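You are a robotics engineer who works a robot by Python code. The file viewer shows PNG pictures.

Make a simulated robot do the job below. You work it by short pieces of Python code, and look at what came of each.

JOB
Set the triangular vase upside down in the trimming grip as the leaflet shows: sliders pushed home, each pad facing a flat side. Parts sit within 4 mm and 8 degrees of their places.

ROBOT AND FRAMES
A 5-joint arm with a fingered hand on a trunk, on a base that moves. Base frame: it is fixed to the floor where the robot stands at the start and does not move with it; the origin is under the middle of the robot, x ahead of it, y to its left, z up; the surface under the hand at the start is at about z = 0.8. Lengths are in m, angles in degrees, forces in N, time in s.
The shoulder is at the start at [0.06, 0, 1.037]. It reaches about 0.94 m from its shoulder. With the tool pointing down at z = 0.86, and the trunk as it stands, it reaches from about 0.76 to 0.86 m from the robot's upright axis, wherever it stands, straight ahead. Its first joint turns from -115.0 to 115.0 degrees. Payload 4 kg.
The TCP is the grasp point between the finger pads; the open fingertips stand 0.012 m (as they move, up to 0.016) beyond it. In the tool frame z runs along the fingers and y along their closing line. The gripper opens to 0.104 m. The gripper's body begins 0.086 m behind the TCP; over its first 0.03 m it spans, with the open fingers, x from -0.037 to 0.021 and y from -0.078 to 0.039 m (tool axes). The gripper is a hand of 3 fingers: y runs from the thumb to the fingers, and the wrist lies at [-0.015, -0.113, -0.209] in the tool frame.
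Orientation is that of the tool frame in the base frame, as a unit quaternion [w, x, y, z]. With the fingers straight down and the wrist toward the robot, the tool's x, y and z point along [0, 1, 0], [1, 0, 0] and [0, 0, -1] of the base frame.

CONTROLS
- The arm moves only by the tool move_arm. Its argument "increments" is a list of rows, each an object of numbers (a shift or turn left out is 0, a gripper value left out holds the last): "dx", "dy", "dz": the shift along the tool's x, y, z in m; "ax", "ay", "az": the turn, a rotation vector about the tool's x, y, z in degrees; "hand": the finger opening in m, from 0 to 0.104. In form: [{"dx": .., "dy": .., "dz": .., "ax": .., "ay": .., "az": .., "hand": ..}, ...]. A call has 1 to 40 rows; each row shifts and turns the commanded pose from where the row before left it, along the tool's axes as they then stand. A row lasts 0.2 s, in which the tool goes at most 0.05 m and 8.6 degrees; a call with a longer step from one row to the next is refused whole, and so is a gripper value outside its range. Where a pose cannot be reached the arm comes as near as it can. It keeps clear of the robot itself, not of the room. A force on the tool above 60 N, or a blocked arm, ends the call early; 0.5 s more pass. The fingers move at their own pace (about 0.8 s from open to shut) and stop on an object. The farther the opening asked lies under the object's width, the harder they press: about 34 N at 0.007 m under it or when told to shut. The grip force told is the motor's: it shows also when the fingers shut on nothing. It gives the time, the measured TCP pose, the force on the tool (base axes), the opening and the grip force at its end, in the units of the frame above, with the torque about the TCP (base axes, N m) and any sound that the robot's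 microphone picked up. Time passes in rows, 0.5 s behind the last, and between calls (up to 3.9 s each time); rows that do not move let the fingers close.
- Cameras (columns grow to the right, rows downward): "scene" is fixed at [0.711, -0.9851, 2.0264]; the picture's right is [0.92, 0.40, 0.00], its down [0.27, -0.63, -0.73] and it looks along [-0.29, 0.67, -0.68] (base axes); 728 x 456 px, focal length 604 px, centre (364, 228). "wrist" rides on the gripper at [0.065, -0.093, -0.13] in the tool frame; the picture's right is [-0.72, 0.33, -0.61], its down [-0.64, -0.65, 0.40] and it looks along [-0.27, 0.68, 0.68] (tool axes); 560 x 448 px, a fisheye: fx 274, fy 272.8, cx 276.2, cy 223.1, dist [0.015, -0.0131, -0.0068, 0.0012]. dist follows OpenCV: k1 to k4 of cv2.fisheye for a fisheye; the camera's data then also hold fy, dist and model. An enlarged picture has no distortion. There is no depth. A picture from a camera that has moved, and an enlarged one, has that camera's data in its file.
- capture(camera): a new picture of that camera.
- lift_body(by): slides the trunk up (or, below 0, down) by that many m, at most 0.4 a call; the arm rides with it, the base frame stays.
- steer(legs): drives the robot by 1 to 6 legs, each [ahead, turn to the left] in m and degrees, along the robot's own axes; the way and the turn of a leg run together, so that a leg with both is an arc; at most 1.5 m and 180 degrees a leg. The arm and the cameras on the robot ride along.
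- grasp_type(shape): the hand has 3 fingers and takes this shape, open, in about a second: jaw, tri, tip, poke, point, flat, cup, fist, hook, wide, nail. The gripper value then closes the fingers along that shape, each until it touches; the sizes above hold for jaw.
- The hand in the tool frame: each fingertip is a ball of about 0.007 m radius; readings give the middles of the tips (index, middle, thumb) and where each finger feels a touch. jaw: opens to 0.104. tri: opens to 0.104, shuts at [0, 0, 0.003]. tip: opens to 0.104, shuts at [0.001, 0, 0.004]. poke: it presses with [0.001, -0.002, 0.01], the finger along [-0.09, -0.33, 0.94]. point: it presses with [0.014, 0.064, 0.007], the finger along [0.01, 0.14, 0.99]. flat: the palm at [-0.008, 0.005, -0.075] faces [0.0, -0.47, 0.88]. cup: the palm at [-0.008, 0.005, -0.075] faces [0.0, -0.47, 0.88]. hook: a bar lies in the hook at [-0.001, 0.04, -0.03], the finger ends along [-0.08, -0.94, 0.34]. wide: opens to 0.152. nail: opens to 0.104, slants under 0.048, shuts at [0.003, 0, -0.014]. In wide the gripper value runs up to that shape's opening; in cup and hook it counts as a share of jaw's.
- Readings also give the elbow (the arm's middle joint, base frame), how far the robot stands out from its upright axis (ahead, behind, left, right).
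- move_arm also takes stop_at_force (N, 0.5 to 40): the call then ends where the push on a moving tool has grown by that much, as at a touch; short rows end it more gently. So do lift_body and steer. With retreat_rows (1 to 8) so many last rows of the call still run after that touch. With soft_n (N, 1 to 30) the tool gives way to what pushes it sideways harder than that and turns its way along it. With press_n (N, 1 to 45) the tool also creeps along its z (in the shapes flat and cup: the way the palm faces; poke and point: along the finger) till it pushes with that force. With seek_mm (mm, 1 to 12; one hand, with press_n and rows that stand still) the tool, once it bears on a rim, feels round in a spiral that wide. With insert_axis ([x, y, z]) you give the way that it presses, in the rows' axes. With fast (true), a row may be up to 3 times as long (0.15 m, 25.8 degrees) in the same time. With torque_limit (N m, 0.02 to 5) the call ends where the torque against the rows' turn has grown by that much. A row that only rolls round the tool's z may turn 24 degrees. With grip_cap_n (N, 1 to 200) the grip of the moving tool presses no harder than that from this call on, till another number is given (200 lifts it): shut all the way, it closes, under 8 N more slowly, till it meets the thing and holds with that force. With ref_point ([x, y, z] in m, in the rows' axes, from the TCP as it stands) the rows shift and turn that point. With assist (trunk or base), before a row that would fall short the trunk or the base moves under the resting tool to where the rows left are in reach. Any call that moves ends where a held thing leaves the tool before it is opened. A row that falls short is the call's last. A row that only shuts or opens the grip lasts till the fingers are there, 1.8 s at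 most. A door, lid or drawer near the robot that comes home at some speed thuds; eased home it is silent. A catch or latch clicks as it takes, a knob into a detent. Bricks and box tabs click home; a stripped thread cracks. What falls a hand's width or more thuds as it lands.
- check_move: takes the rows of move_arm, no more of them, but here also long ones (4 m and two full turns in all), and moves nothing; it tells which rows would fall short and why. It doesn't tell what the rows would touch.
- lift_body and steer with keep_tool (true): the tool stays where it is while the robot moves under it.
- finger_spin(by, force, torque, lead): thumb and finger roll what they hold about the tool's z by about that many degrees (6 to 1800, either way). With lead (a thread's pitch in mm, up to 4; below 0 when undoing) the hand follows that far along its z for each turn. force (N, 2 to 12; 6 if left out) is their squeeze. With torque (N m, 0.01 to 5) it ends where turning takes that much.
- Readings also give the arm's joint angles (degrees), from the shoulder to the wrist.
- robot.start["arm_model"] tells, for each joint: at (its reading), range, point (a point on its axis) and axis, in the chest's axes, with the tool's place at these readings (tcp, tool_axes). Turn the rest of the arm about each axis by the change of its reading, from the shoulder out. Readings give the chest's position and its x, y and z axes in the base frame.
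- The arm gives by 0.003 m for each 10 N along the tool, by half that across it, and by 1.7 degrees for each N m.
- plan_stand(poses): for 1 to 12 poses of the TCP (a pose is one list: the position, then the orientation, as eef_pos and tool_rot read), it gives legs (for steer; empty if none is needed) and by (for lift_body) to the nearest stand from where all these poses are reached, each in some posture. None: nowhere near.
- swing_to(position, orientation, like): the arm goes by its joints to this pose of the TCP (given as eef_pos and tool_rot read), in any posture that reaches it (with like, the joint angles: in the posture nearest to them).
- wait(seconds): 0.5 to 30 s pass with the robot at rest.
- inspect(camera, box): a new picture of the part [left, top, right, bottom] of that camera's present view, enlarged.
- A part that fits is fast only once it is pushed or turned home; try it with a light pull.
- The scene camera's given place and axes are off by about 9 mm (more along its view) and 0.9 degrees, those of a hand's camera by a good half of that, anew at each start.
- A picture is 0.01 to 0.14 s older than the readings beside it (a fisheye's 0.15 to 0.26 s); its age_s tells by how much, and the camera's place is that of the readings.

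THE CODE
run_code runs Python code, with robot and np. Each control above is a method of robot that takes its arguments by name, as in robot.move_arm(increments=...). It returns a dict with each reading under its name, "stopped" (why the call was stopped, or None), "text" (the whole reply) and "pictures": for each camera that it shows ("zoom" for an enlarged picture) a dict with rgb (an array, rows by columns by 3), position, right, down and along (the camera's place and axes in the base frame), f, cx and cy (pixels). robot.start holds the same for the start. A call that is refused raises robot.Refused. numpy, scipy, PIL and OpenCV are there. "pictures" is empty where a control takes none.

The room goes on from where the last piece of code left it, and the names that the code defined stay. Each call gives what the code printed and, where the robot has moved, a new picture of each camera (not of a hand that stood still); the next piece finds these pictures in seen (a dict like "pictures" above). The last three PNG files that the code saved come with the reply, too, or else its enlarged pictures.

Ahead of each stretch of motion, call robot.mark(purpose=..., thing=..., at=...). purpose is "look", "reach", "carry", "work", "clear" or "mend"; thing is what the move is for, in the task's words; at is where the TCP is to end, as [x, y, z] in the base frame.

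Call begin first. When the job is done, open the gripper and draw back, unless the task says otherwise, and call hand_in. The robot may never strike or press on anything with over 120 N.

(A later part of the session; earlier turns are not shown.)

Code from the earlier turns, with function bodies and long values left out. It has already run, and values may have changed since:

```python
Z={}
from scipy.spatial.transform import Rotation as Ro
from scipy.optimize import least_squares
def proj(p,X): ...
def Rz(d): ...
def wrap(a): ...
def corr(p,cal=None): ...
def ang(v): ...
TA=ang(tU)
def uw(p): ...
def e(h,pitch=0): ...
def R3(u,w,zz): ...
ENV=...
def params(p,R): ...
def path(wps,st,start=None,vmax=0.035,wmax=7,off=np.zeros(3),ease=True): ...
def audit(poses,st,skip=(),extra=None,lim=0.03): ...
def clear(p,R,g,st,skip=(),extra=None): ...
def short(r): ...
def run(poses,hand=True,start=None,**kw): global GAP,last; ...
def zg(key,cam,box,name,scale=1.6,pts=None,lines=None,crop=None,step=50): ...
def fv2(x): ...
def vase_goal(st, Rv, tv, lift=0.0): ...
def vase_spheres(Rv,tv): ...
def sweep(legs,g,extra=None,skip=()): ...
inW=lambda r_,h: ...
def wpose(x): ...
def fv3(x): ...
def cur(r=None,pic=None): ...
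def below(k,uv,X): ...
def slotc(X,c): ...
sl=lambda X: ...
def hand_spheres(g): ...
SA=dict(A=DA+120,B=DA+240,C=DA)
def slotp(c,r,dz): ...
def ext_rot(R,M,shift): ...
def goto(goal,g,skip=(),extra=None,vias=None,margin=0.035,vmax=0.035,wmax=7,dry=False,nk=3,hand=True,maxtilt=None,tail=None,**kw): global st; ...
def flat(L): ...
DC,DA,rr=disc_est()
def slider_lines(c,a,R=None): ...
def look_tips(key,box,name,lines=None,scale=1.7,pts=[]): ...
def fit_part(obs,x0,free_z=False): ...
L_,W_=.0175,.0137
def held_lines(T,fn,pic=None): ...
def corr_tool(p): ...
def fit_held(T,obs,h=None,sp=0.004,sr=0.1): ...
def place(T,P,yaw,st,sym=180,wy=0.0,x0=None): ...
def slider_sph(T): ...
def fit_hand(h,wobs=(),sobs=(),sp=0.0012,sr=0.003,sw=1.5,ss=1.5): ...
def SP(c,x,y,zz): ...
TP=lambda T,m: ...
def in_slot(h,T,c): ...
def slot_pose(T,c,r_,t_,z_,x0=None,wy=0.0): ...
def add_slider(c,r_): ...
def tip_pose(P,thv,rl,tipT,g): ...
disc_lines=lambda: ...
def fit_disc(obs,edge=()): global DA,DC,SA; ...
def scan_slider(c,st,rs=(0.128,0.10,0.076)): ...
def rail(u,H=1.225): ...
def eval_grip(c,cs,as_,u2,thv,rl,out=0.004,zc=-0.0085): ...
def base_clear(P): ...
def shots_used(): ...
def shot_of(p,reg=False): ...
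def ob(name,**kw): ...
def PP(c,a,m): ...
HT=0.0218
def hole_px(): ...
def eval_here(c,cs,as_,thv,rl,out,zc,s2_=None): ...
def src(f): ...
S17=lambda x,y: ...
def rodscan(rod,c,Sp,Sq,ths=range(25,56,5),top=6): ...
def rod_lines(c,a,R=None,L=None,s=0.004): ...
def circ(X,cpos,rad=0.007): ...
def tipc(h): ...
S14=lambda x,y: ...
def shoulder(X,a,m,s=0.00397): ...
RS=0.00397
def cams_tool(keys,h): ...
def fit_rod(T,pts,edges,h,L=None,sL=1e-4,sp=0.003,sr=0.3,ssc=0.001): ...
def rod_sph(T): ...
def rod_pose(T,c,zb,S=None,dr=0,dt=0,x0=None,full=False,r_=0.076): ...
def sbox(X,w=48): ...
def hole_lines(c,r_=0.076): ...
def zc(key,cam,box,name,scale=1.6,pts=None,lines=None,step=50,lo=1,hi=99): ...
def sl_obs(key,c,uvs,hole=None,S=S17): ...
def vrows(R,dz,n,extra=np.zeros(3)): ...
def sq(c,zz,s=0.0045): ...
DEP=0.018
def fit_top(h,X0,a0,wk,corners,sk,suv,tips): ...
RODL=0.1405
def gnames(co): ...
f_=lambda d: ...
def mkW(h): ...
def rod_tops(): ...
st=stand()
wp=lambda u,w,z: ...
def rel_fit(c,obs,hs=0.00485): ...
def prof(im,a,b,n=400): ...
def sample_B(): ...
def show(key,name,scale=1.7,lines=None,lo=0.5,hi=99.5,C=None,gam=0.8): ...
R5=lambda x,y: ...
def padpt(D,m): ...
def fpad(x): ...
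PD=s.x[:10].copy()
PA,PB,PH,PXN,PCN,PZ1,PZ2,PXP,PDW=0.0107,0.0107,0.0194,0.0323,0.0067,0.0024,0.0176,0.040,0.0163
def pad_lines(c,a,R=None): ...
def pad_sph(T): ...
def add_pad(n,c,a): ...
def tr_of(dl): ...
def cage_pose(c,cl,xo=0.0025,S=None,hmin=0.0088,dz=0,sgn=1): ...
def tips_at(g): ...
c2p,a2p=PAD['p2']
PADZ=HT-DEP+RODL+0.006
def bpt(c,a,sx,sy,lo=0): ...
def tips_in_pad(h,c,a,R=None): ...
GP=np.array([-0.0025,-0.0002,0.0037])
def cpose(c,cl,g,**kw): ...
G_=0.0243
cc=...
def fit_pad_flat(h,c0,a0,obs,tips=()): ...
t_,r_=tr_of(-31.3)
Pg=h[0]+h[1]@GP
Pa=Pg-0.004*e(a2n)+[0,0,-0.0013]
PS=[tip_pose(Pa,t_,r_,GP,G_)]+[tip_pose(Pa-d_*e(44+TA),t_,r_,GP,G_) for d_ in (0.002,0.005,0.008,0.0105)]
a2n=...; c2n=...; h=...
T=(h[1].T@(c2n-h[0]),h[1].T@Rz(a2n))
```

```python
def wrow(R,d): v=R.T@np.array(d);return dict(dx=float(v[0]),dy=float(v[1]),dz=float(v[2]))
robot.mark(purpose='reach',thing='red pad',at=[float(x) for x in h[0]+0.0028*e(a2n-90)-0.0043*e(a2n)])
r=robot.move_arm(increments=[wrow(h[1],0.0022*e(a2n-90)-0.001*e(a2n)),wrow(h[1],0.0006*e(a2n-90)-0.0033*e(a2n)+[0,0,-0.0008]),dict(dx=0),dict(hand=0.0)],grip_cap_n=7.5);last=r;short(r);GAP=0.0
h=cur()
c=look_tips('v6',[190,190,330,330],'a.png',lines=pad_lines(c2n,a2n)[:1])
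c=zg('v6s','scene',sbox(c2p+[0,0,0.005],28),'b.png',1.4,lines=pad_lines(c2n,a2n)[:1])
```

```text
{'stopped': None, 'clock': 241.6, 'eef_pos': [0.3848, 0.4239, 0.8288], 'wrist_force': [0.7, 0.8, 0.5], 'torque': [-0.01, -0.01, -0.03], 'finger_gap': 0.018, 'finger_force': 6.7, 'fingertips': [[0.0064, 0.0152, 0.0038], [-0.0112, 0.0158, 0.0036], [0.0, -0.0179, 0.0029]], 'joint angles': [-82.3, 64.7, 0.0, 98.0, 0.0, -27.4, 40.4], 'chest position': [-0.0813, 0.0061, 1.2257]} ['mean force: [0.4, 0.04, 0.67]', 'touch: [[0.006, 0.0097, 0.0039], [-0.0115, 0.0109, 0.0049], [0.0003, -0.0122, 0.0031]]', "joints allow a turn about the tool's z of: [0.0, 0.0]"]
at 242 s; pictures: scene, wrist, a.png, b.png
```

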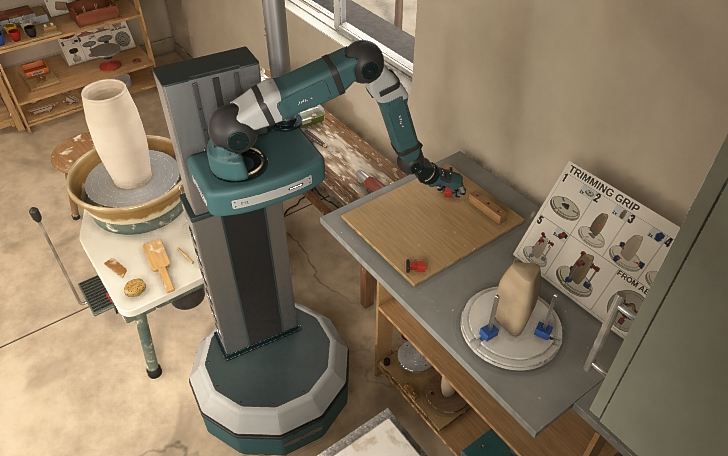

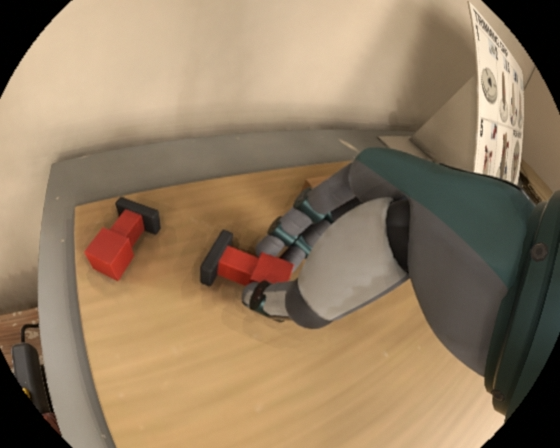

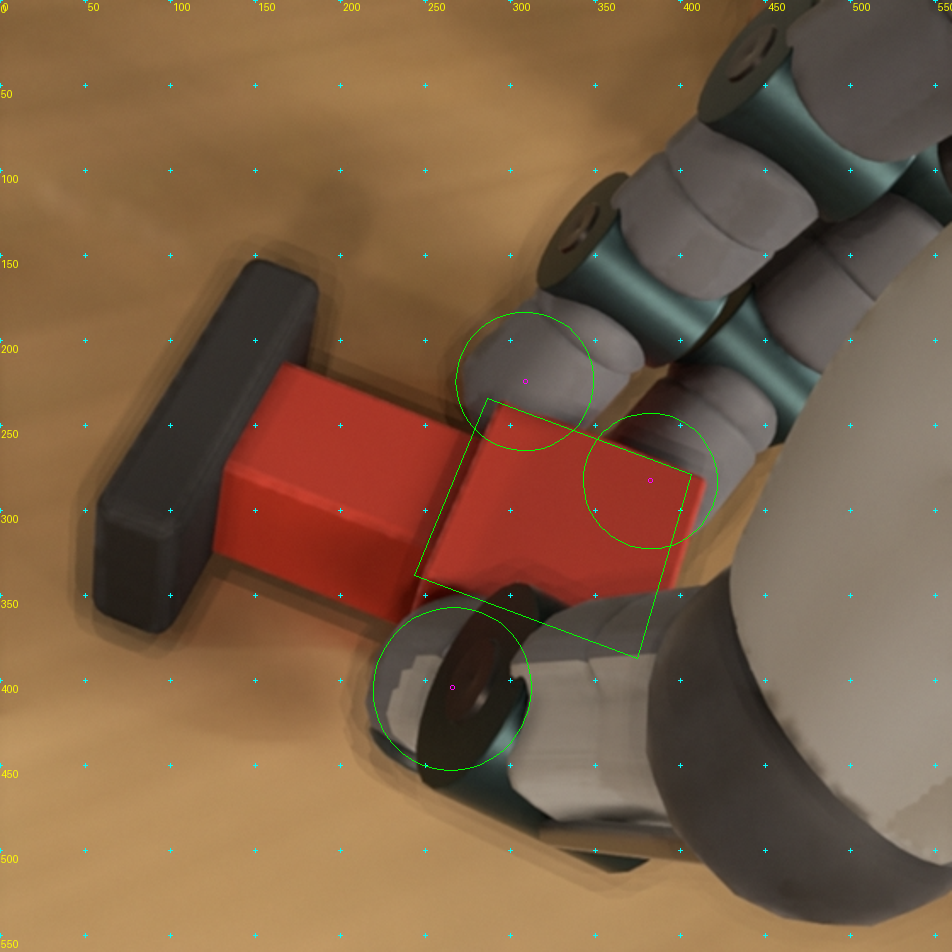

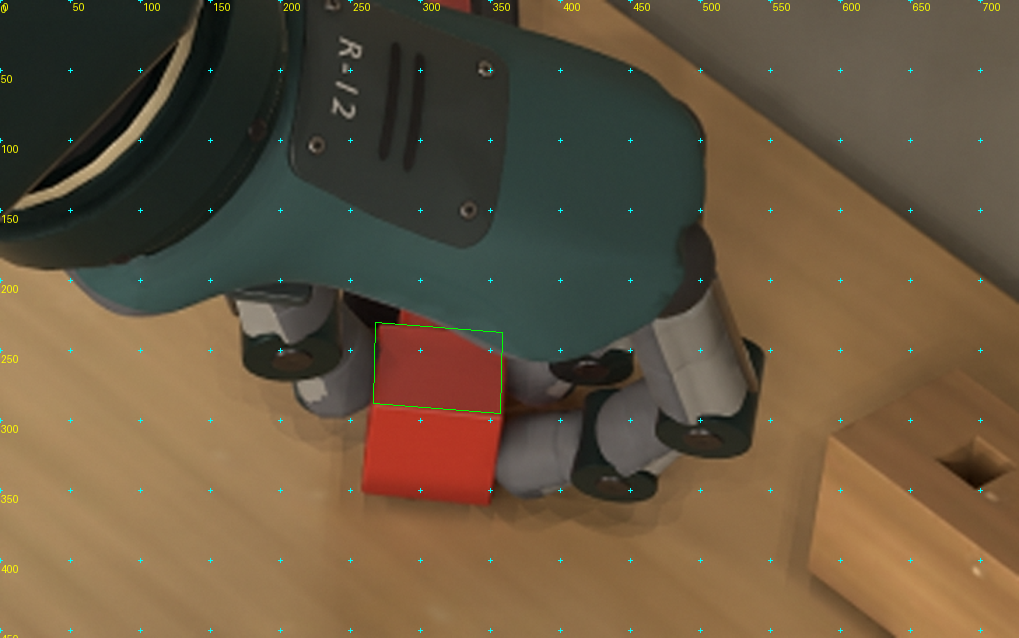

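```python
h,c2n,a2n=fit_pad_flat(cur(),c2n,a2n,[('v6',S17,[(('b',1,-1,0),(499,404)),(('b',-1,-1,0),(706,481)),(('b',1,1,0),(428,576)),(('n',1,-1,0),(287,361)),(('n',1,1,0),(225,466)),(('n',1,1,1),(213,551)),(('p',1,-1,0),(252,257)),(('p',-1,-1,0),(322,281)),(('p',1,1,0),(97,503)),(('p',-1,1,0),(179,534))]),
 ('v6s',S14,[(('b',-1,1,0),(371,404)),(('b',-1,-1,0),(501,417)),(('b',-1,1,1),(361,493)),(('b',-1,-1,1),(489,505)),(('b',1,1,0),(381,323))])])
tips_in_pad(h,c2n,a2n);TP2=(h[1].T@(c2n-h[0]),h[1].T@Rz(a2n))
RT=HT-DEP+RODL   # rod top above the plate
def pad_pose(T,c,gap,S=None,dr=0,dt=0,wy=0.0,dyaw=0): return place(T,SP(c,0.076+dr,dt,RT+gap+PH),SA[c]+180+dyaw,S or st,sym=360,wy=wy)
del ENV['p2']
p_,R_,x,ye,tl=pad_pose(TP2,'B',0.015);print(x,ye);GAP=0.02
wp=lambda u,w,z:(place(TP2,R3(u,w,z),0,st,sym=360)[0],x[0],x[1],0.02)
PS=path([(h[0]+[0,0,0.035],*params(*h),0.02),wp(0.2,0.48,0.93),wp(0.40,0.31,1.0),wp(0.53,0.255,1.02),(p_,x[0],x[1],0.02)],st,start=h,vmax=0.033)
audit(PS,st,extra=pad_sph(TP2),lim=0.04)
for q_,R2,_ in PS[-9:]: print(uw(q_),q_[2].round(3),f_(clear(q_,R2,0.02,st,extra=pad_sph(TP2))[0]))
```

```text
hand [0.1 0.4 0.7] pad [0.3879 0.4212] room dir 135.9 res [ 3. -2.  0.  0. -1. -1. -2.  1. -1.  0. -0. -1.  1. -1.  1.  1.  1.  0. -1.  1.  1.  1. -1.  0.  1. -1. -0. -0. -1.  1.]
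tips in pad frame (x to plate, y, height above its underside) mm [[9.7, -15.6, 17.3], [-6.0, -15.6, 9.5], [4.8, 17.7, 15.2]] closing line 43.8 pad 135.9
[44.6948 40.3798] 1.117875281412637
22 rows; joint margin 21.2 (11, array([-53.,  35., 126., -25.,  40.])) near: {'table': (0.0242, 0), 'board': (0.0094, 0), 'rack': (0.0266, 0), 'vase': (0.0065, 21), 'rodB': (0.0153, 21)}
[0.381 0.325] 0.994 {}
[0.408 0.308] 1.0 {}
[0.434 0.29 ] 1.006 {}
[0.462 0.274] 1.011 {}
[0.491 0.261] 1.015 {}
[0.522 0.256] 1.018 {}
[0.553 0.266] 1.016 {'vase': 0.026, 'rodB': 0.029}
[0.574 0.276] 1.01 {'vase': 0.013, 'rodB': 0.018}
[0.583 0.282] 1.008 {'vase': 0.006, 'rodB': 0.015}
at 242 s; pictures: none, as the robot has not moved
```

```python
robot.mark(purpose='carry',thing='red pad',at=[float(x) for x in p_-[0,0,0.028]])
r=run(PS+[PS[-1]]*2,hand=False,start=h,grip_cap_n=10)
h=cur()
def rodB_lines(k): return rod_lines(SP(k,0.076,0,RT),SA[k])
c=zc('w1','wrist',[180,200,320,340],'a.png',1.7,lines=held_lines(TP2,pad_lines)[:1]+rodB_lines('B')[:1]+hole_lines('B'))
c=zc('w1s','scene',sbox(SP('B',0.070,0,RT+0.012),32),'b.png',1.4,lines=pad_lines(h[0]+h[1]@TP2[0],0,h[1]@TP2[1])[:2]+rodB_lines('B')[:1])
```

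```text
{'stopped': None, 'clock': 246.7, 'eef_pos': [0.6426, -0.0569, 1.0074], 'wrist_force': [-0.4, -0.4, -0.1], 'torque': [0.05, 0.03, 0.01], 'finger_gap': 0.018, 'finger_force': 6.8, 'fingertips': [[0.006, 0.0137, 0.0041], [-0.0112, 0.0158, 0.0036], [-0.0009, -0.0183, 0.0027]], 'joint angles': [-33.1, 45.2, 0.0, 95.4, 0.0, -5.4, 40.5], 'chest position': [-0.0811, 0.006, 1.2257]} ['mean force: [-0.01, -0.07, -0.18]', 'touch: [[0.0058, 0.0104, 0.0042], [-0.0119, 0.0099, 0.0033], [0.0003, -0.012, 0.0029]]', "joints allow a turn about the tool's z of: [0.0, 0.0]"]
pos err mm [-1.8 -0.5  1. ] rot err [ 0.04 -0.14 -0.09]
at 247 s; pictures: scene, wrist, a.png, b.png
```

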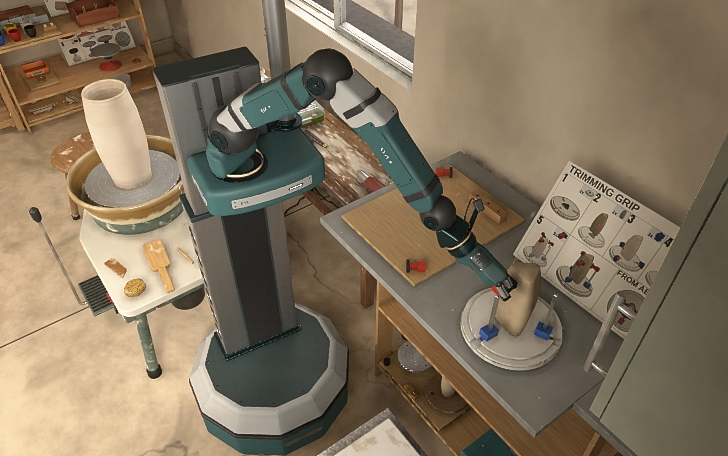

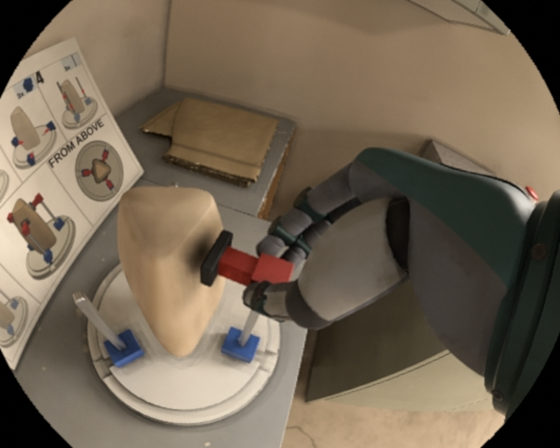

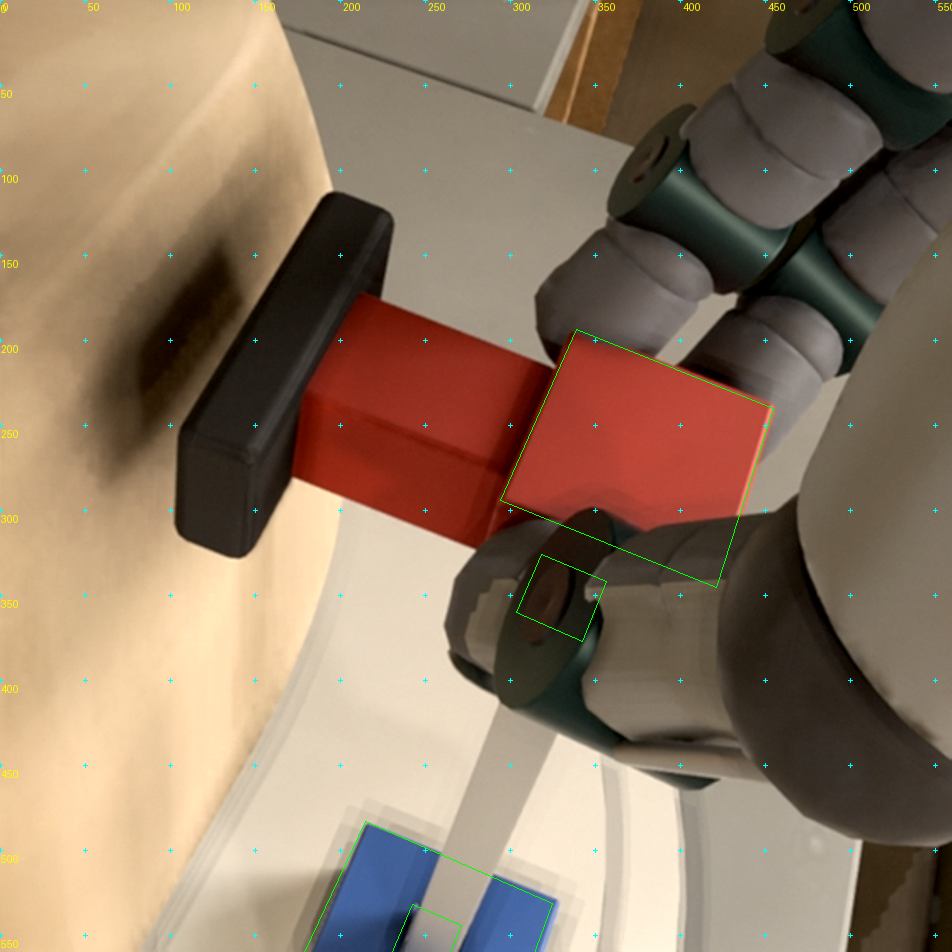

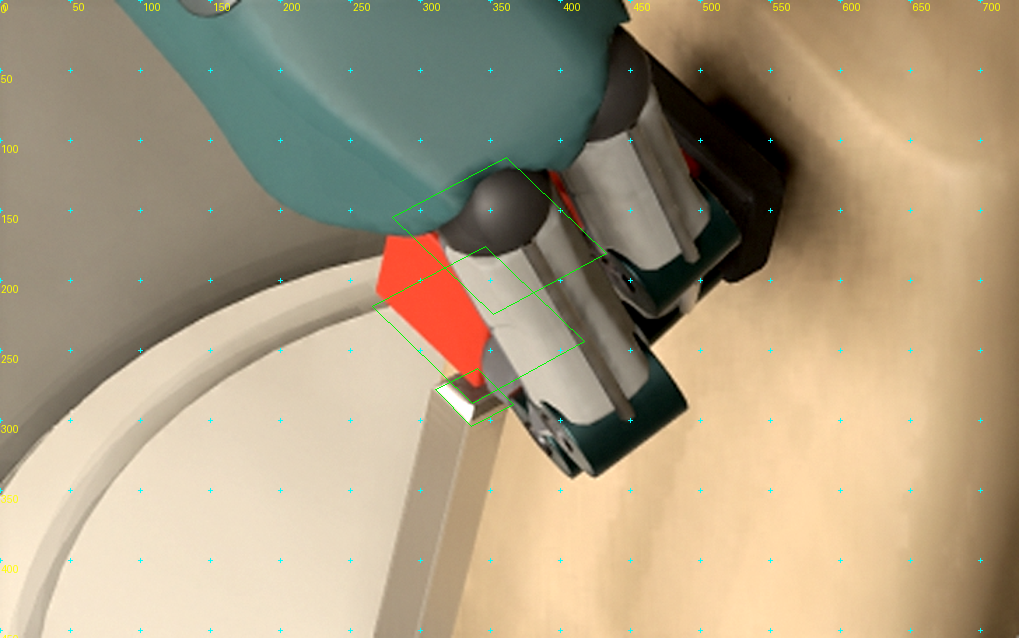

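```python
c=zc('w2','wrist',[205,300,275,370],'a.png',1.7)
show('topB','b.png',1.4)
c=zc('w2s','scene',sbox(SP('B',0.078,0,RT+0.006),12),'c.png',1.4)
```

```text
at 247 s; pictures: a.png, b.png, c.png
```

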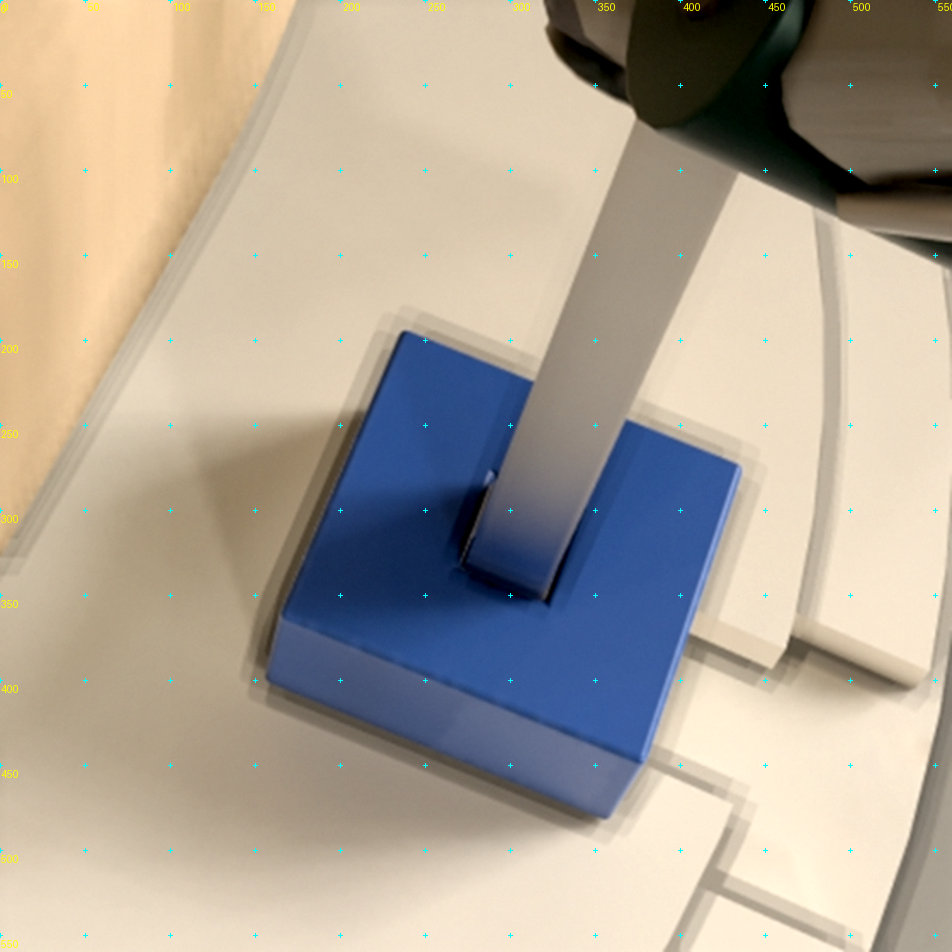

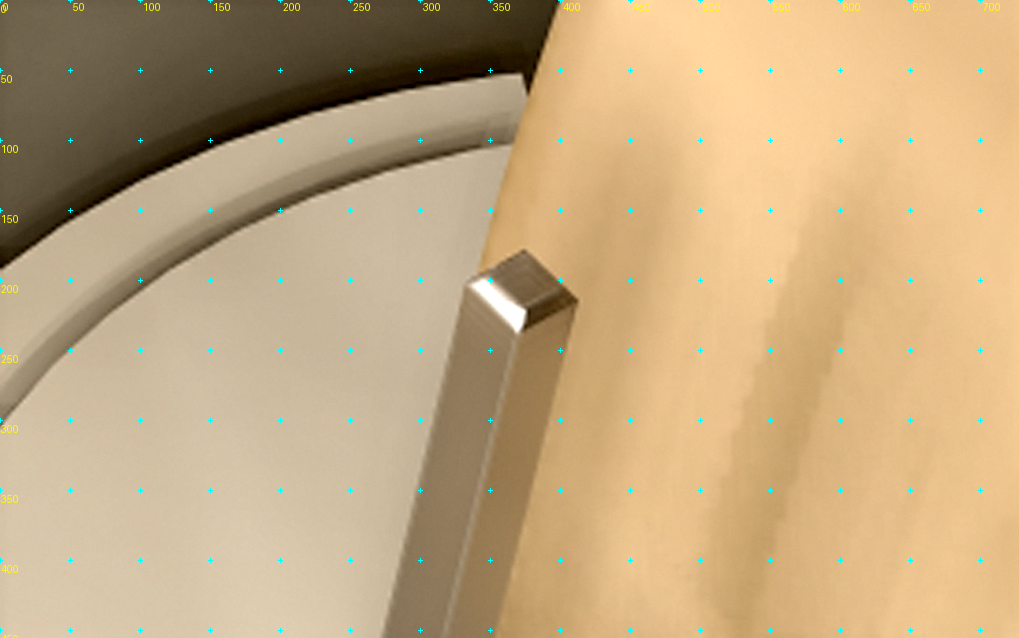

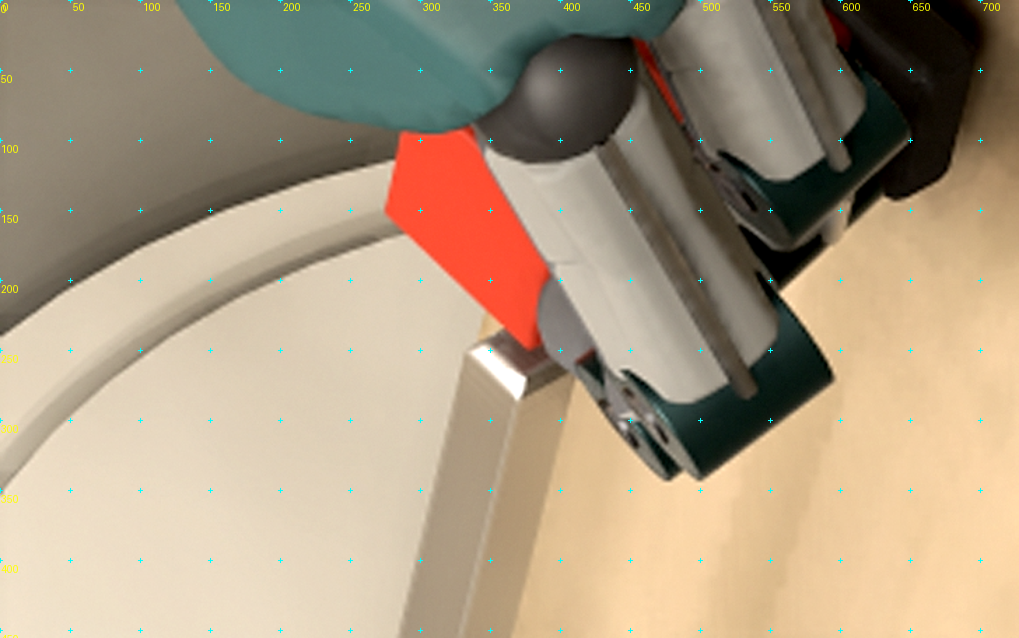

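```python
def fit_on(h,T,c,padobs,slobs=(),rodtop=(),rodedge=(),world=(),tips=(),sT=0.001,sR=0.03,top0=(0,0,0),stop=0.002):
    keys={o[0] for o in list(padobs)+list(slobs)+list(rodtop)+list(rodedge)+list(world)+list(tips)};isS={k:shot_of(Z[k])=='S' for k in keys}
    C={k:(corr(Z[k]) if isS[k] else corr_tool(Z[k])) for k in keys}
    def un(x): return (h[0]+x[:3],Ro.from_rotvec(x[3:6]).as_matrix()@h[1]),(T[0]+x[6:9],Ro.from_rotvec(x[9:12]).as_matrix()@T[1])
    def f(x):
        (p,R),(t,Q)=un(x);o=[];P=lambda k,X:proj(C[k],np.atleast_2d(X) if isS[k] else (np.atleast_2d(X)-p)@R)
        for k,S,L in padobs: o+=list((P(k,np.array([p+R@(t+Q@padpt(PD,m)) for m,_ in L]))-np.array([S(*u) for _,u in L])).ravel()/1.5)
        for k,S,L in slobs: o+=list((P(k,np.array([SP(c,0.076+x[15]+m[0]*L_,x[16]+m[1]*W_,HT) for m,_ in L]))-np.array([S(*u) for _,u in L])).ravel()/3)
        cor=lambda m,top:(lambda v:SP(c,0.076+v[0]+(x[12] if top else x[15]),v[1]+(x[13] if top else x[16]),RT-0.0011 if top else HT-DEP/2))(Rz(x[14])[:2,:2]@(np.array(m)*RS))
        for k,S,L in rodtop: o+=list((P(k,np.array([cor(m,1) for m,_ in L]))-np.array([S(*u) for _,u in L])).ravel()/1.5)
        for k,S,L in rodedge:
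            for m,u in L:
                a,b=P(k,cor(m,1))[0],P(k,cor(m,0))[0];d=(b-a)/np.linalg.norm(b-a);u=S(*u);o.append((d[0]*(u[1]-a[1])-d[1]*(u[0]-a[0]))/1.2)
        for k,X,u in world: o+=list((P(k,X)[0]-u)/3)
        for k,tt,u in tips: o+=list((P(k,p+R@np.array(tt))[0]-u)/5)
        return np.r_[o,x[:3]/0.0012,x[3:6]/0.003,x[6:9]/sT,x[9:12]/sR,(x[12:14]-top0[:2])/stop,(x[14]-top0[2])/4,x[15:17]/0.0006]
    s=least_squares(f,np.r_[np.zeros(12),top0,0,0],x_scale=[.001]*3+[.003]*3+[.001]*3+[.01]*3+[.001,.001,1,.001,.001],loss='soft_l1');hh,TT=un(s.x)
    def out(x):
        hh,TT=un(x);Rw=Rz(SA[c]).T@hh[1]@TT[1];b=slotc(hh[0]+hh[1]@(TT[0]+TT[1]@[0,0,-PH]),c) if False else Rz(SA[c]).T@(hh[0]+hh[1]@(TT[0]+TT[1]@[0,0,-PH])-DC)
        return np.r_[(b-[0.076+x[12],x[13],RT])*1000,wrap(ang(Rw[:,0])-180-x[14]),np.degrees(Rw[:2,2])]
    cov=np.linalg.inv(s.jac.T@s.jac);Jo=np.array([(out(s.x+np.eye(17)[i]*1e-5)-out(s.x))/1e-5 for i in range(17)]).T;o=out(s.x)
    print('res',(f(s.x)[:-17]*1.5).round(0));print('hand',(s.x[:3]*1000).round(1),'in hand',(s.x[6:9]*1000).round(1),np.degrees(s.x[9:12]).round(1),'rod top',(s.x[12:14]*1000).round(1),'yaw',s.x[14].round(1),'slider',(s.x[15:]*1000).round(1))
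    print('hole - rod top: r,t,z mm, yaw, tilt r,t',o.round(1),'sd',np.sqrt(np.diag(Jo@cov@Jo.T)).round(1));return hh,TT,o,s.x[12:15]
h,TP2b,off,topB=fit_on(cur(),TP2,'B',
 [('w1',S17,[(('b',1,-1,0),(575,333)),(('b',-1,-1,0),(774,409)),(('n',1,-1,0),(361,291)),(('n',1,1,0),(301,394)),(('n',1,1,1),(293,477)),(('p',1,-1,0),(330,187)),(('p',-1,-1,0),(398,213)),(('p',1,1,0),(177,432)),(('p',-1,1,0),(253,458)),(('p',1,1,1),(173,538)),(('p',-1,1,1),(246,563))]),
  ('w2s',S14,[(('b',-1,1,1),(384,211)),(('b',-1,-1,1),(529,351))])],
 [('w2',S17,[((-1,1),(402,330)),((1,1),(742,465)),((1,-1),(643,762)),((-1,-1),(283,617))])],
 [('topB',S14,[((1,-1),(467,287)),((1,1),(518,333)),((-1,1),(579,302))])],
 [('w2',S17,[((-1,-1),(636,120)),((-1,-1),(534,381)),((1,-1),(739,173)),((1,-1),(627,420))])])
```

```text
res [ 0. -2.  0. -0. -1.  1. -0.  0. -2. -0.  0.  0.  1.  1.  0. -1.  1.  3.  0. -2. -0.  0.  1.  0. -1. -0.  3. -0.  0.  2. -2.  1.  0. -2. -1. -2.  1.  2. -1.
  0. -1.  1.  0. -1.]
hand [0.4 1.9 0.4] in hand [ 0.2 -0.4 -0.5] [ 0.2 -0.2  0.1] rod top [-0.7 -1. ] yaw 1.8 slider [-0.9  0.1]
hole - rod top: r,t,z mm, yaw, tilt r,t [ 0.4 -1.4 16.9 -0.9 -0.2  0.1] sd [0.2 0.3 0.5 1.8 0.6 0.6]
at 247 s; pictures: none, as the robot has not moved
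```

```python
def slat(c,dr,dt): return dr*e(SA[c])+dt*e(SA[c]+90)
r=robot.move_arm(increments=vrows(h[1],-0.0139,4,slat('B',-0.0004,0.0014))+[dict(dx=0)]*2);last=r;short(r)
c=zc('w1','wrist',[180,200,320,340],'a.png',1.7)
c=zc('w2','wrist',[205,300,275,370],'b.png',1.7)
c=zc('w2s','scene',sbox(SP('B',0.078,0,RT+0.006),12),'c.png',1.4)
```

```text
{'stopped': None, 'clock': 248.0, 'eef_pos': [0.6425, -0.0589, 0.995], 'wrist_force': [1.0, 0.4, 0.3], 'torque': [-0.04, 0.0, 0.01], 'finger_gap': 0.0177, 'finger_force': 7.0, 'fingertips': [[0.006, 0.0137, 0.0041], [-0.0112, 0.0158, 0.0036], [-0.0009, -0.0183, 0.0027]], 'joint angles': [-33.0, 47.0, 0.0, 94.8, 0.0, -6.6, 40.4], 'chest position': [-0.0813, 0.006, 1.2257]} ['mean force: [0.08, 0.47, -0.06]', 'touch: [[0.0058, 0.0098, 0.003], [-0.0116, 0.01, 0.0041], [0.0004, -0.0114, 0.0034]]', "joints allow a turn about the tool's z of: [0.0, 0.0]"]
at 248 s; pictures: scene, wrist, a.png, b.png, c.png
```

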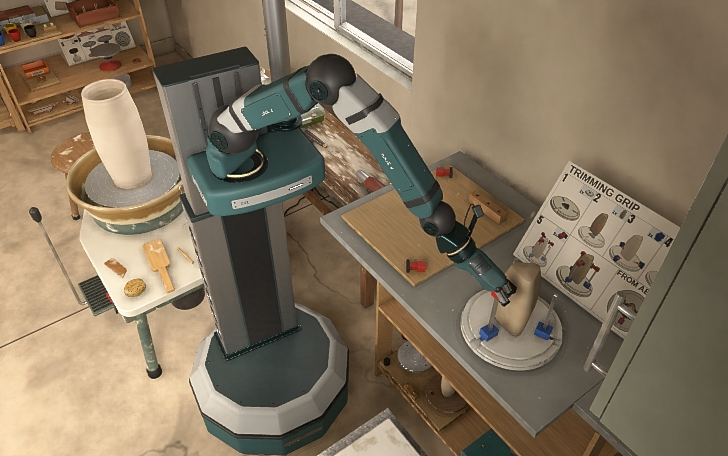

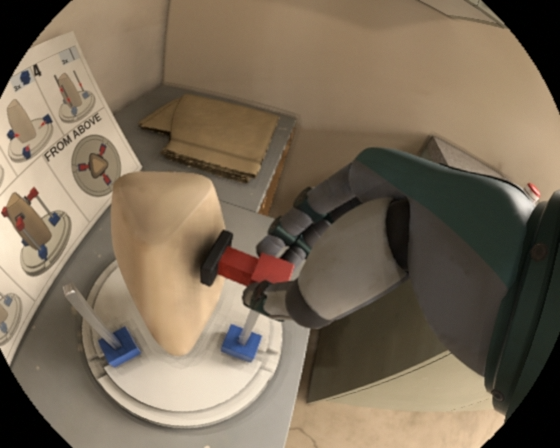

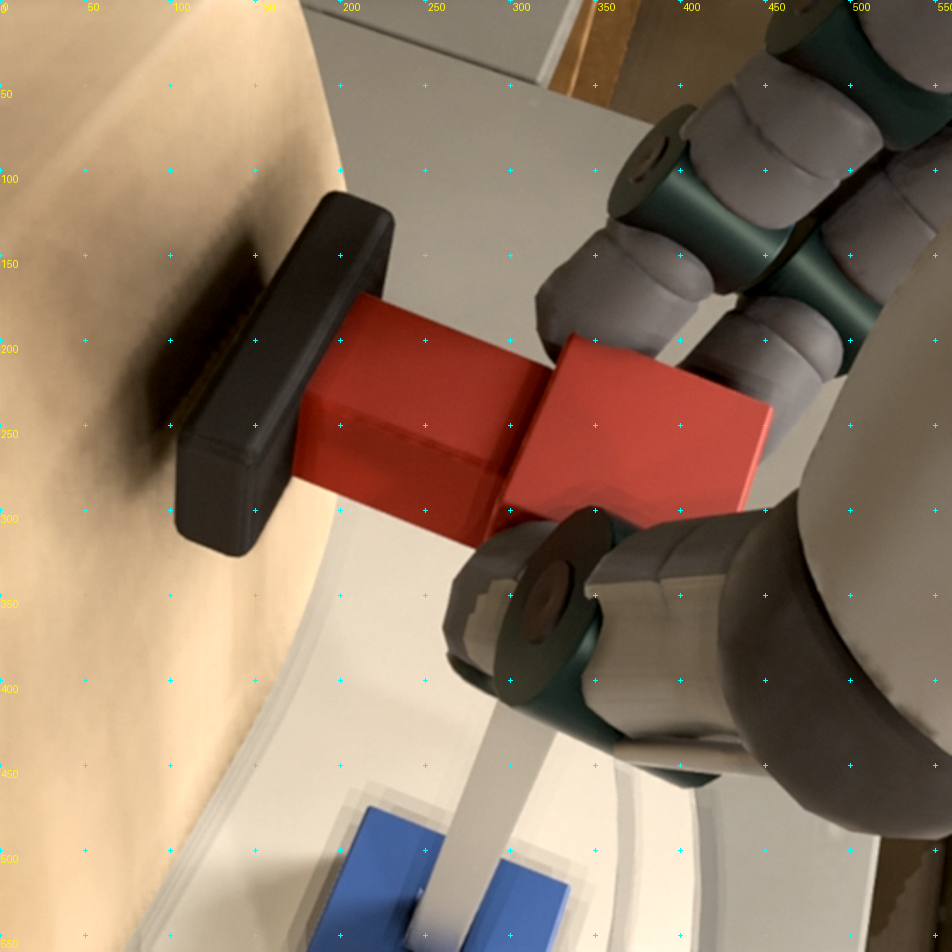

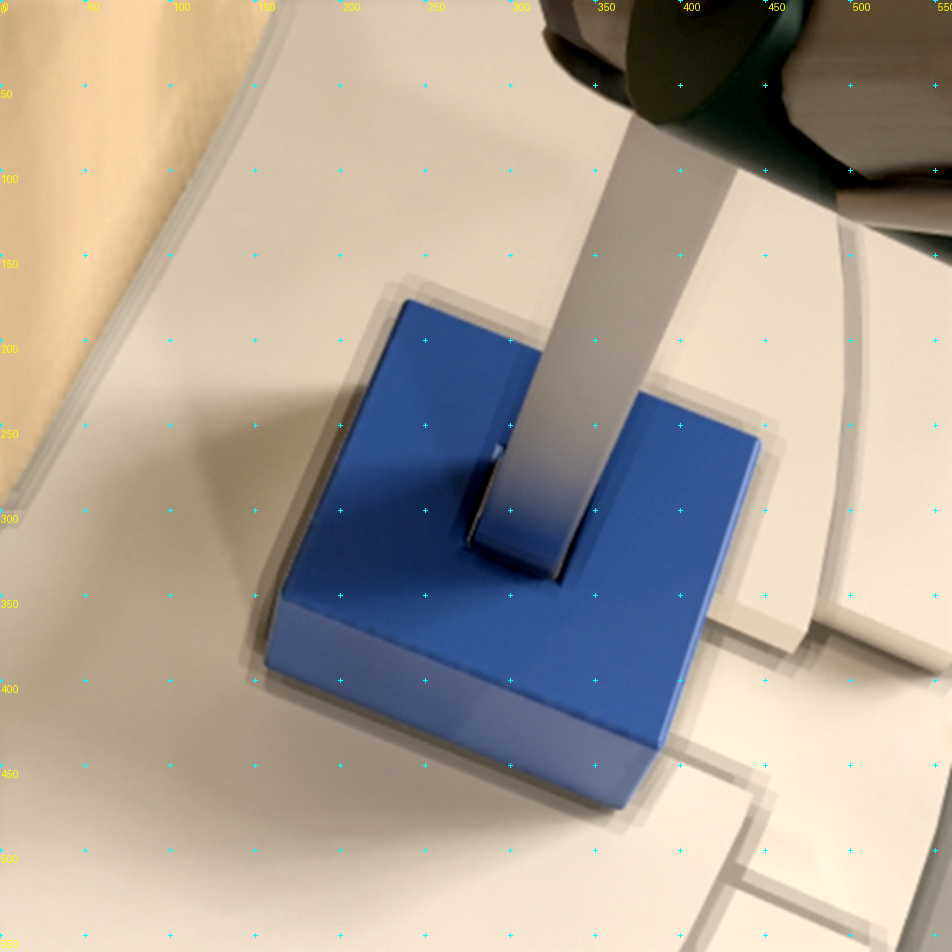

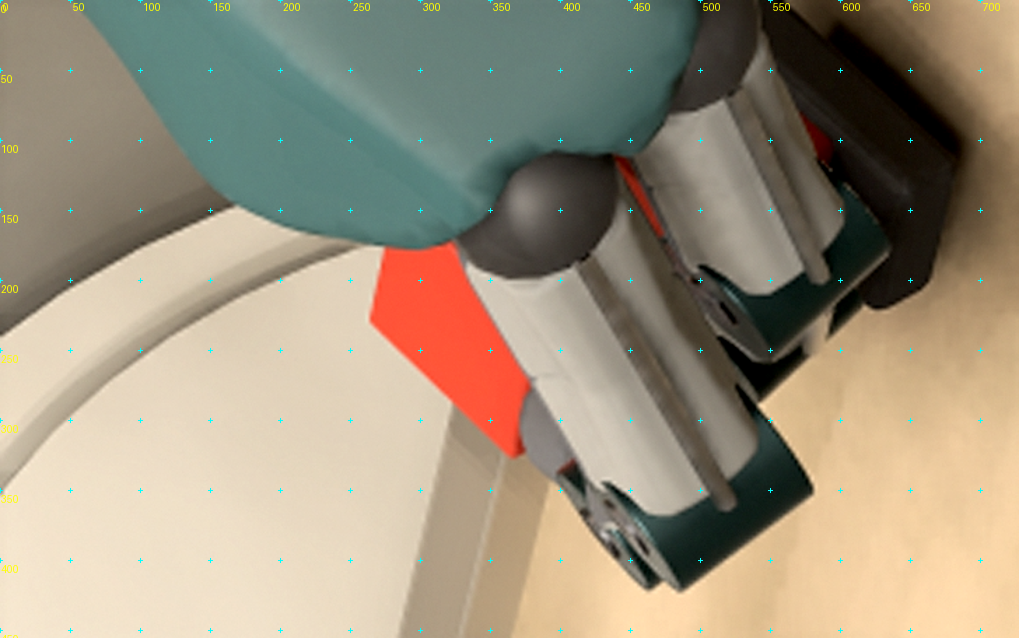

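```python
h,TP2c,off,topB=fit_on(cur(),TP2b,'B',
 [('w1',S17,[(('b',1,-1,0),(574,333)),(('b',-1,-1,0),(774,408)),(('n',1,-1,0),(362,291)),(('n',1,1,0),(301,393)),(('n',1,1,1),(293,475)),(('p',1,-1,0),(330,187)),(('p',-1,-1,0),(399,213)),(('p',1,1,0),(177,431)),(('p',-1,1,0),(253,457)),(('p',1,1,1),(173,536)),(('p',-1,1,1),(246,561))]),
  ('w2s',S14,[(('b',-1,1,1),(369,319)),(('b',-1,-1,1),(514,459))])],
 [('w2',S17,[((-1,1),(406,299)),((1,1),(762,438)),((1,-1),(661,748)),((-1,-1),(283,597))])],
 [('topB',S14,[((1,-1),(467,287)),((1,1),(518,333)),((-1,1),(579,302))])],
 [('w2',S17,[((-1,-1),(634,113)),((-1,-1),(542,351)),((1,-1),(737,169)),((1,-1),(639,391))])])
if np.hypot(off[0],off[1])<1.0:
    robot.mark(purpose='work',thing='red pad',at=[float(x) for x in h[0]-[0,0,0.017]])
    h1=cur()
    r=robot.move_arm(increments=vrows(h[1],-0.002,2,slat('B',-off[0]/1000,-off[1]/1000))+vrows(h[1],-0.004,3)+vrows(h[1],-0.02,8),stop_at_force=4);last=r;short(r)
    h=cur();print('went',((h[0]-h1[0])*1000).round(1))
    c=zc('w3','wrist',[180,200,320,340],'a.png',1.7)
    c=zc('w3s','scene',sbox(SP('B',0.070,0,RT),32),'b.png',1.4)
```

```text
res [ 1. -3.  0. -0. -2.  1. -0.  0. -2.  0.  1. -0.  0.  1.  0. -1.  1.  2.  1. -2. -0.  1.  2.  0. -1. -0.  3. -1.  0.  2. -2.  1.  0. -3. -1. -1.  1.  2. -1.
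  0. -2.  1.  0. -0.]
hand [ 0.6  1.4 -0.9] in hand [0.1 0.1 0. ] [-0.1 -0.2  0.2] rod top [-0.6 -1. ] yaw 2.5 slider [-0.4 -0.2]
hole - rod top: r,t,z mm, yaw, tilt r,t [ 0.9  0.5  2.5 -1.8 -0.2  0.1] sd [0.3 0.4 0.5 1.7 0.6 0.6]
at 248 s; pictures: none, as the robot has not moved
```

```python
robot.mark(purpose='work',thing='red pad',at=[float(x) for x in h[0]-[0,0,0.017]])
h1=cur()
r=robot.move_arm(increments=vrows(h[1],-0.001,2,slat('B',-0.0008,-0.0004))+vrows(h[1],-0.004,3)+vrows(h[1],-0.02,8),stop_at_force=4);last=r;short(r)
h=cur();print('went',((h[0]-h1[0])*1000).round(1))
c=zc('w3','wrist',[180,200,320,340],'a.png',1.7)
c=zc('w3s','scene',sbox(SP('B',0.070,0,RT),32),'b.png',1.4)
```

```text
{'stopped': "stopped in row 11: the force on the tool changed by as much as was asked; the commanded pose now lies on the row's line, as far along as the tool got", 'clock': 250.8, 'eef_pos': [0.6433, -0.0551, 0.9815], 'wrist_force': [-0.6, -0.4, 0.9], 'torque': [-0.02, 0.0, 0.03], 'finger_gap': 0.018, 'finger_force': 8.8, 'fingertips': [[0.0056, 0.0153, 0.0045], [-0.0112, 0.0158, 0.0036], [0.0005, -0.017, 0.0031]], 'joint angles': [-33.1, 48.6, 0.0, 94.5, 0.0, -7.9, 40.5], 'chest position': [-0.0815, 0.006, 1.2257]} ['touch: [[0.0058, 0.0108, 0.0049], [-0.0111, 0.0112, 0.0046], [-0.0006, -0.0105, 0.0036]]', "joints allow a turn about the tool's z of: [0.0, 0.0]", "stopped in row 11: the force on the tool changed by as much as was asked; the commanded pose now lies on the row's line, as far along as the tool got"]
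went [  0.7   2.2 -14.1]
at 251 s; pictures: scene, wrist, a.png, b.png
```

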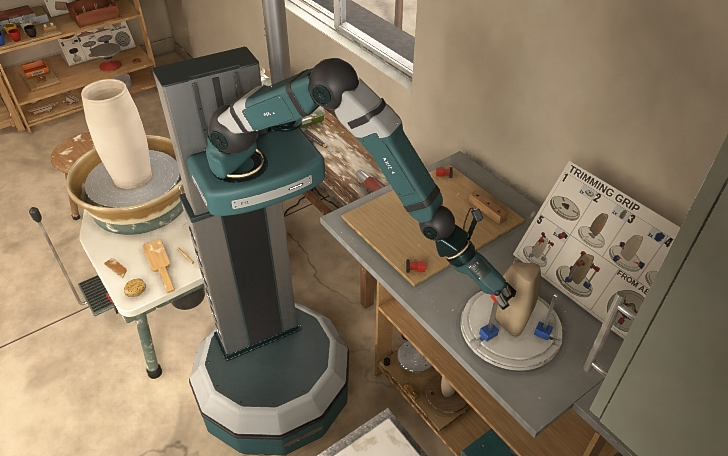

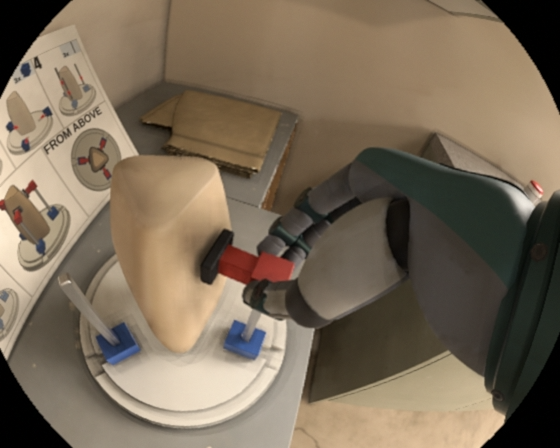

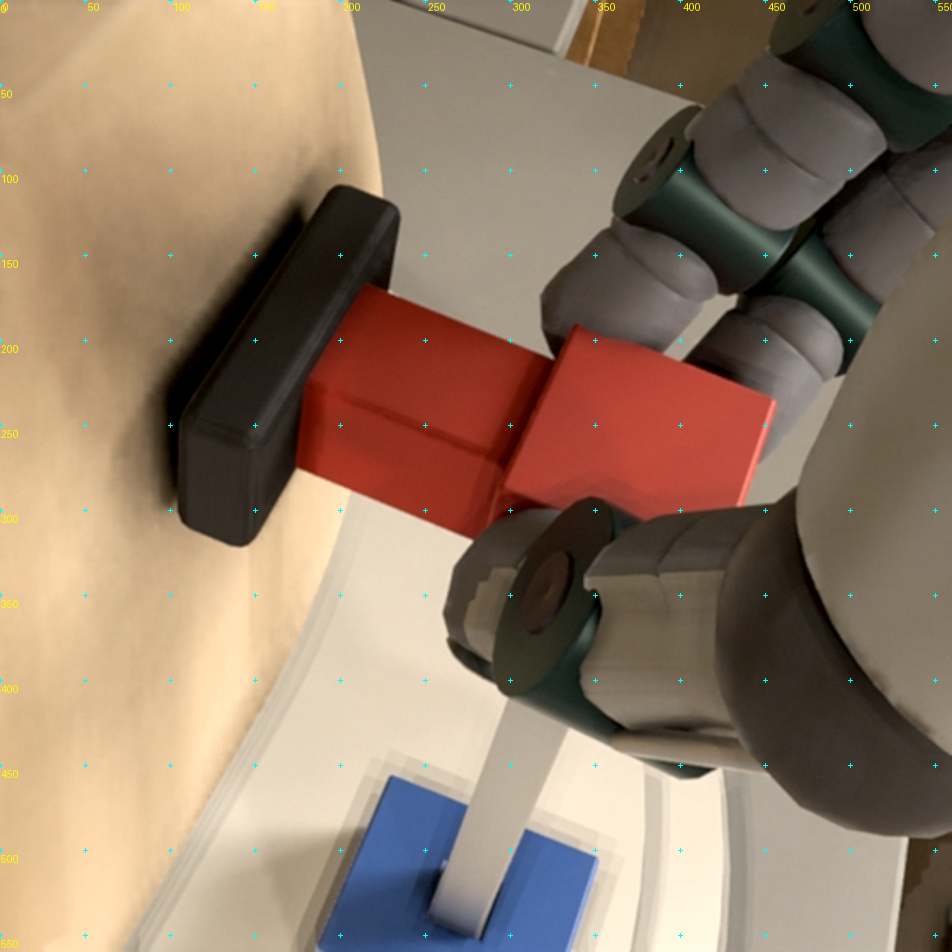

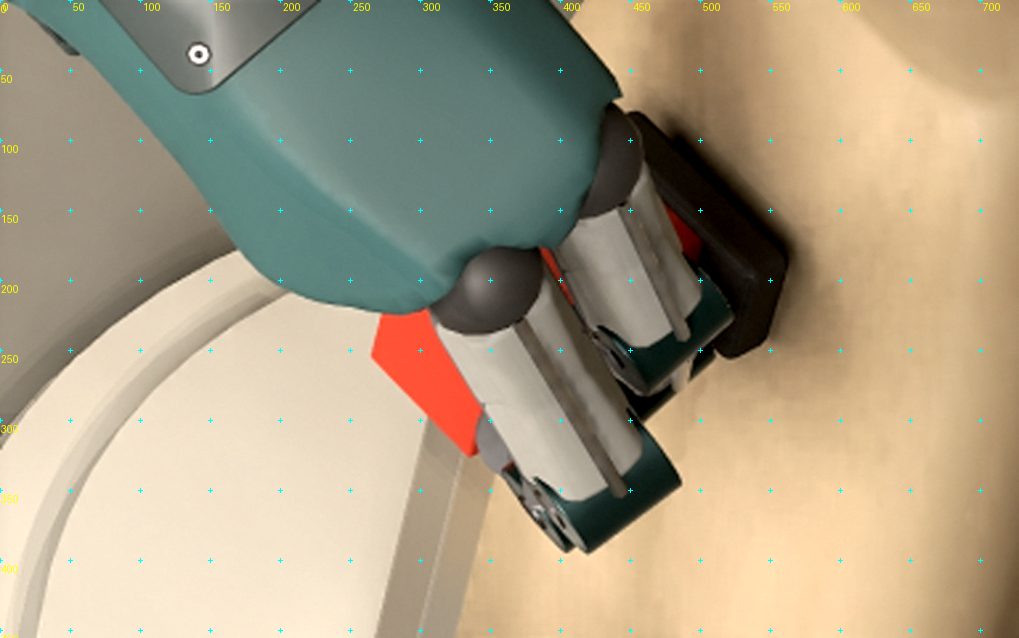

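```python
h1=cur()
r=robot.move_arm(increments=vrows(h[1],-0.007,7),stop_at_force=7);last=r;short(r)
h=cur();print('went',((h[0]-h1[0])*1000).round(1))
c=zc('w4s','scene',sbox(SP('B',0.070,0,RT),32),'b.png',1.4)
```

```text
{'stopped': "stopped in row 6: the force on the tool changed by as much as was asked; the commanded pose now lies on the row's line, as far along as the tool got", 'clock': 252.6, 'eef_pos': [0.6429, -0.0574, 0.9813], 'wrist_force': [-0.5, 0.5, 3.2], 'torque': [0.02, 0.0, 0.0], 'finger_gap': 0.018, 'finger_force': 9.9, 'fingertips': [[0.0056, 0.0153, 0.0045], [-0.0112, 0.0158, 0.0036], [0.0005, -0.017, 0.0031]], 'joint angles': [-33.1, 48.7, 0.0, 94.6, 0.0, -8.4, 40.5], 'chest position': [-0.0815, 0.006, 1.2257]} ['touch: [[0.0058, 0.0093, 0.0036], [-0.0115, 0.0108, 0.0034], [0.0006, -0.0121, 0.003]]', "joints allow a turn about the tool's z of: [0.0, 0.0]", "stopped in row 6: the force on the tool changed by as much as was asked; the commanded pose now lies on the row's line, as far along as the tool got"]
went [-0.4 -1.1 -0.2]
at 253 s; pictures: scene, wrist, b.png
```

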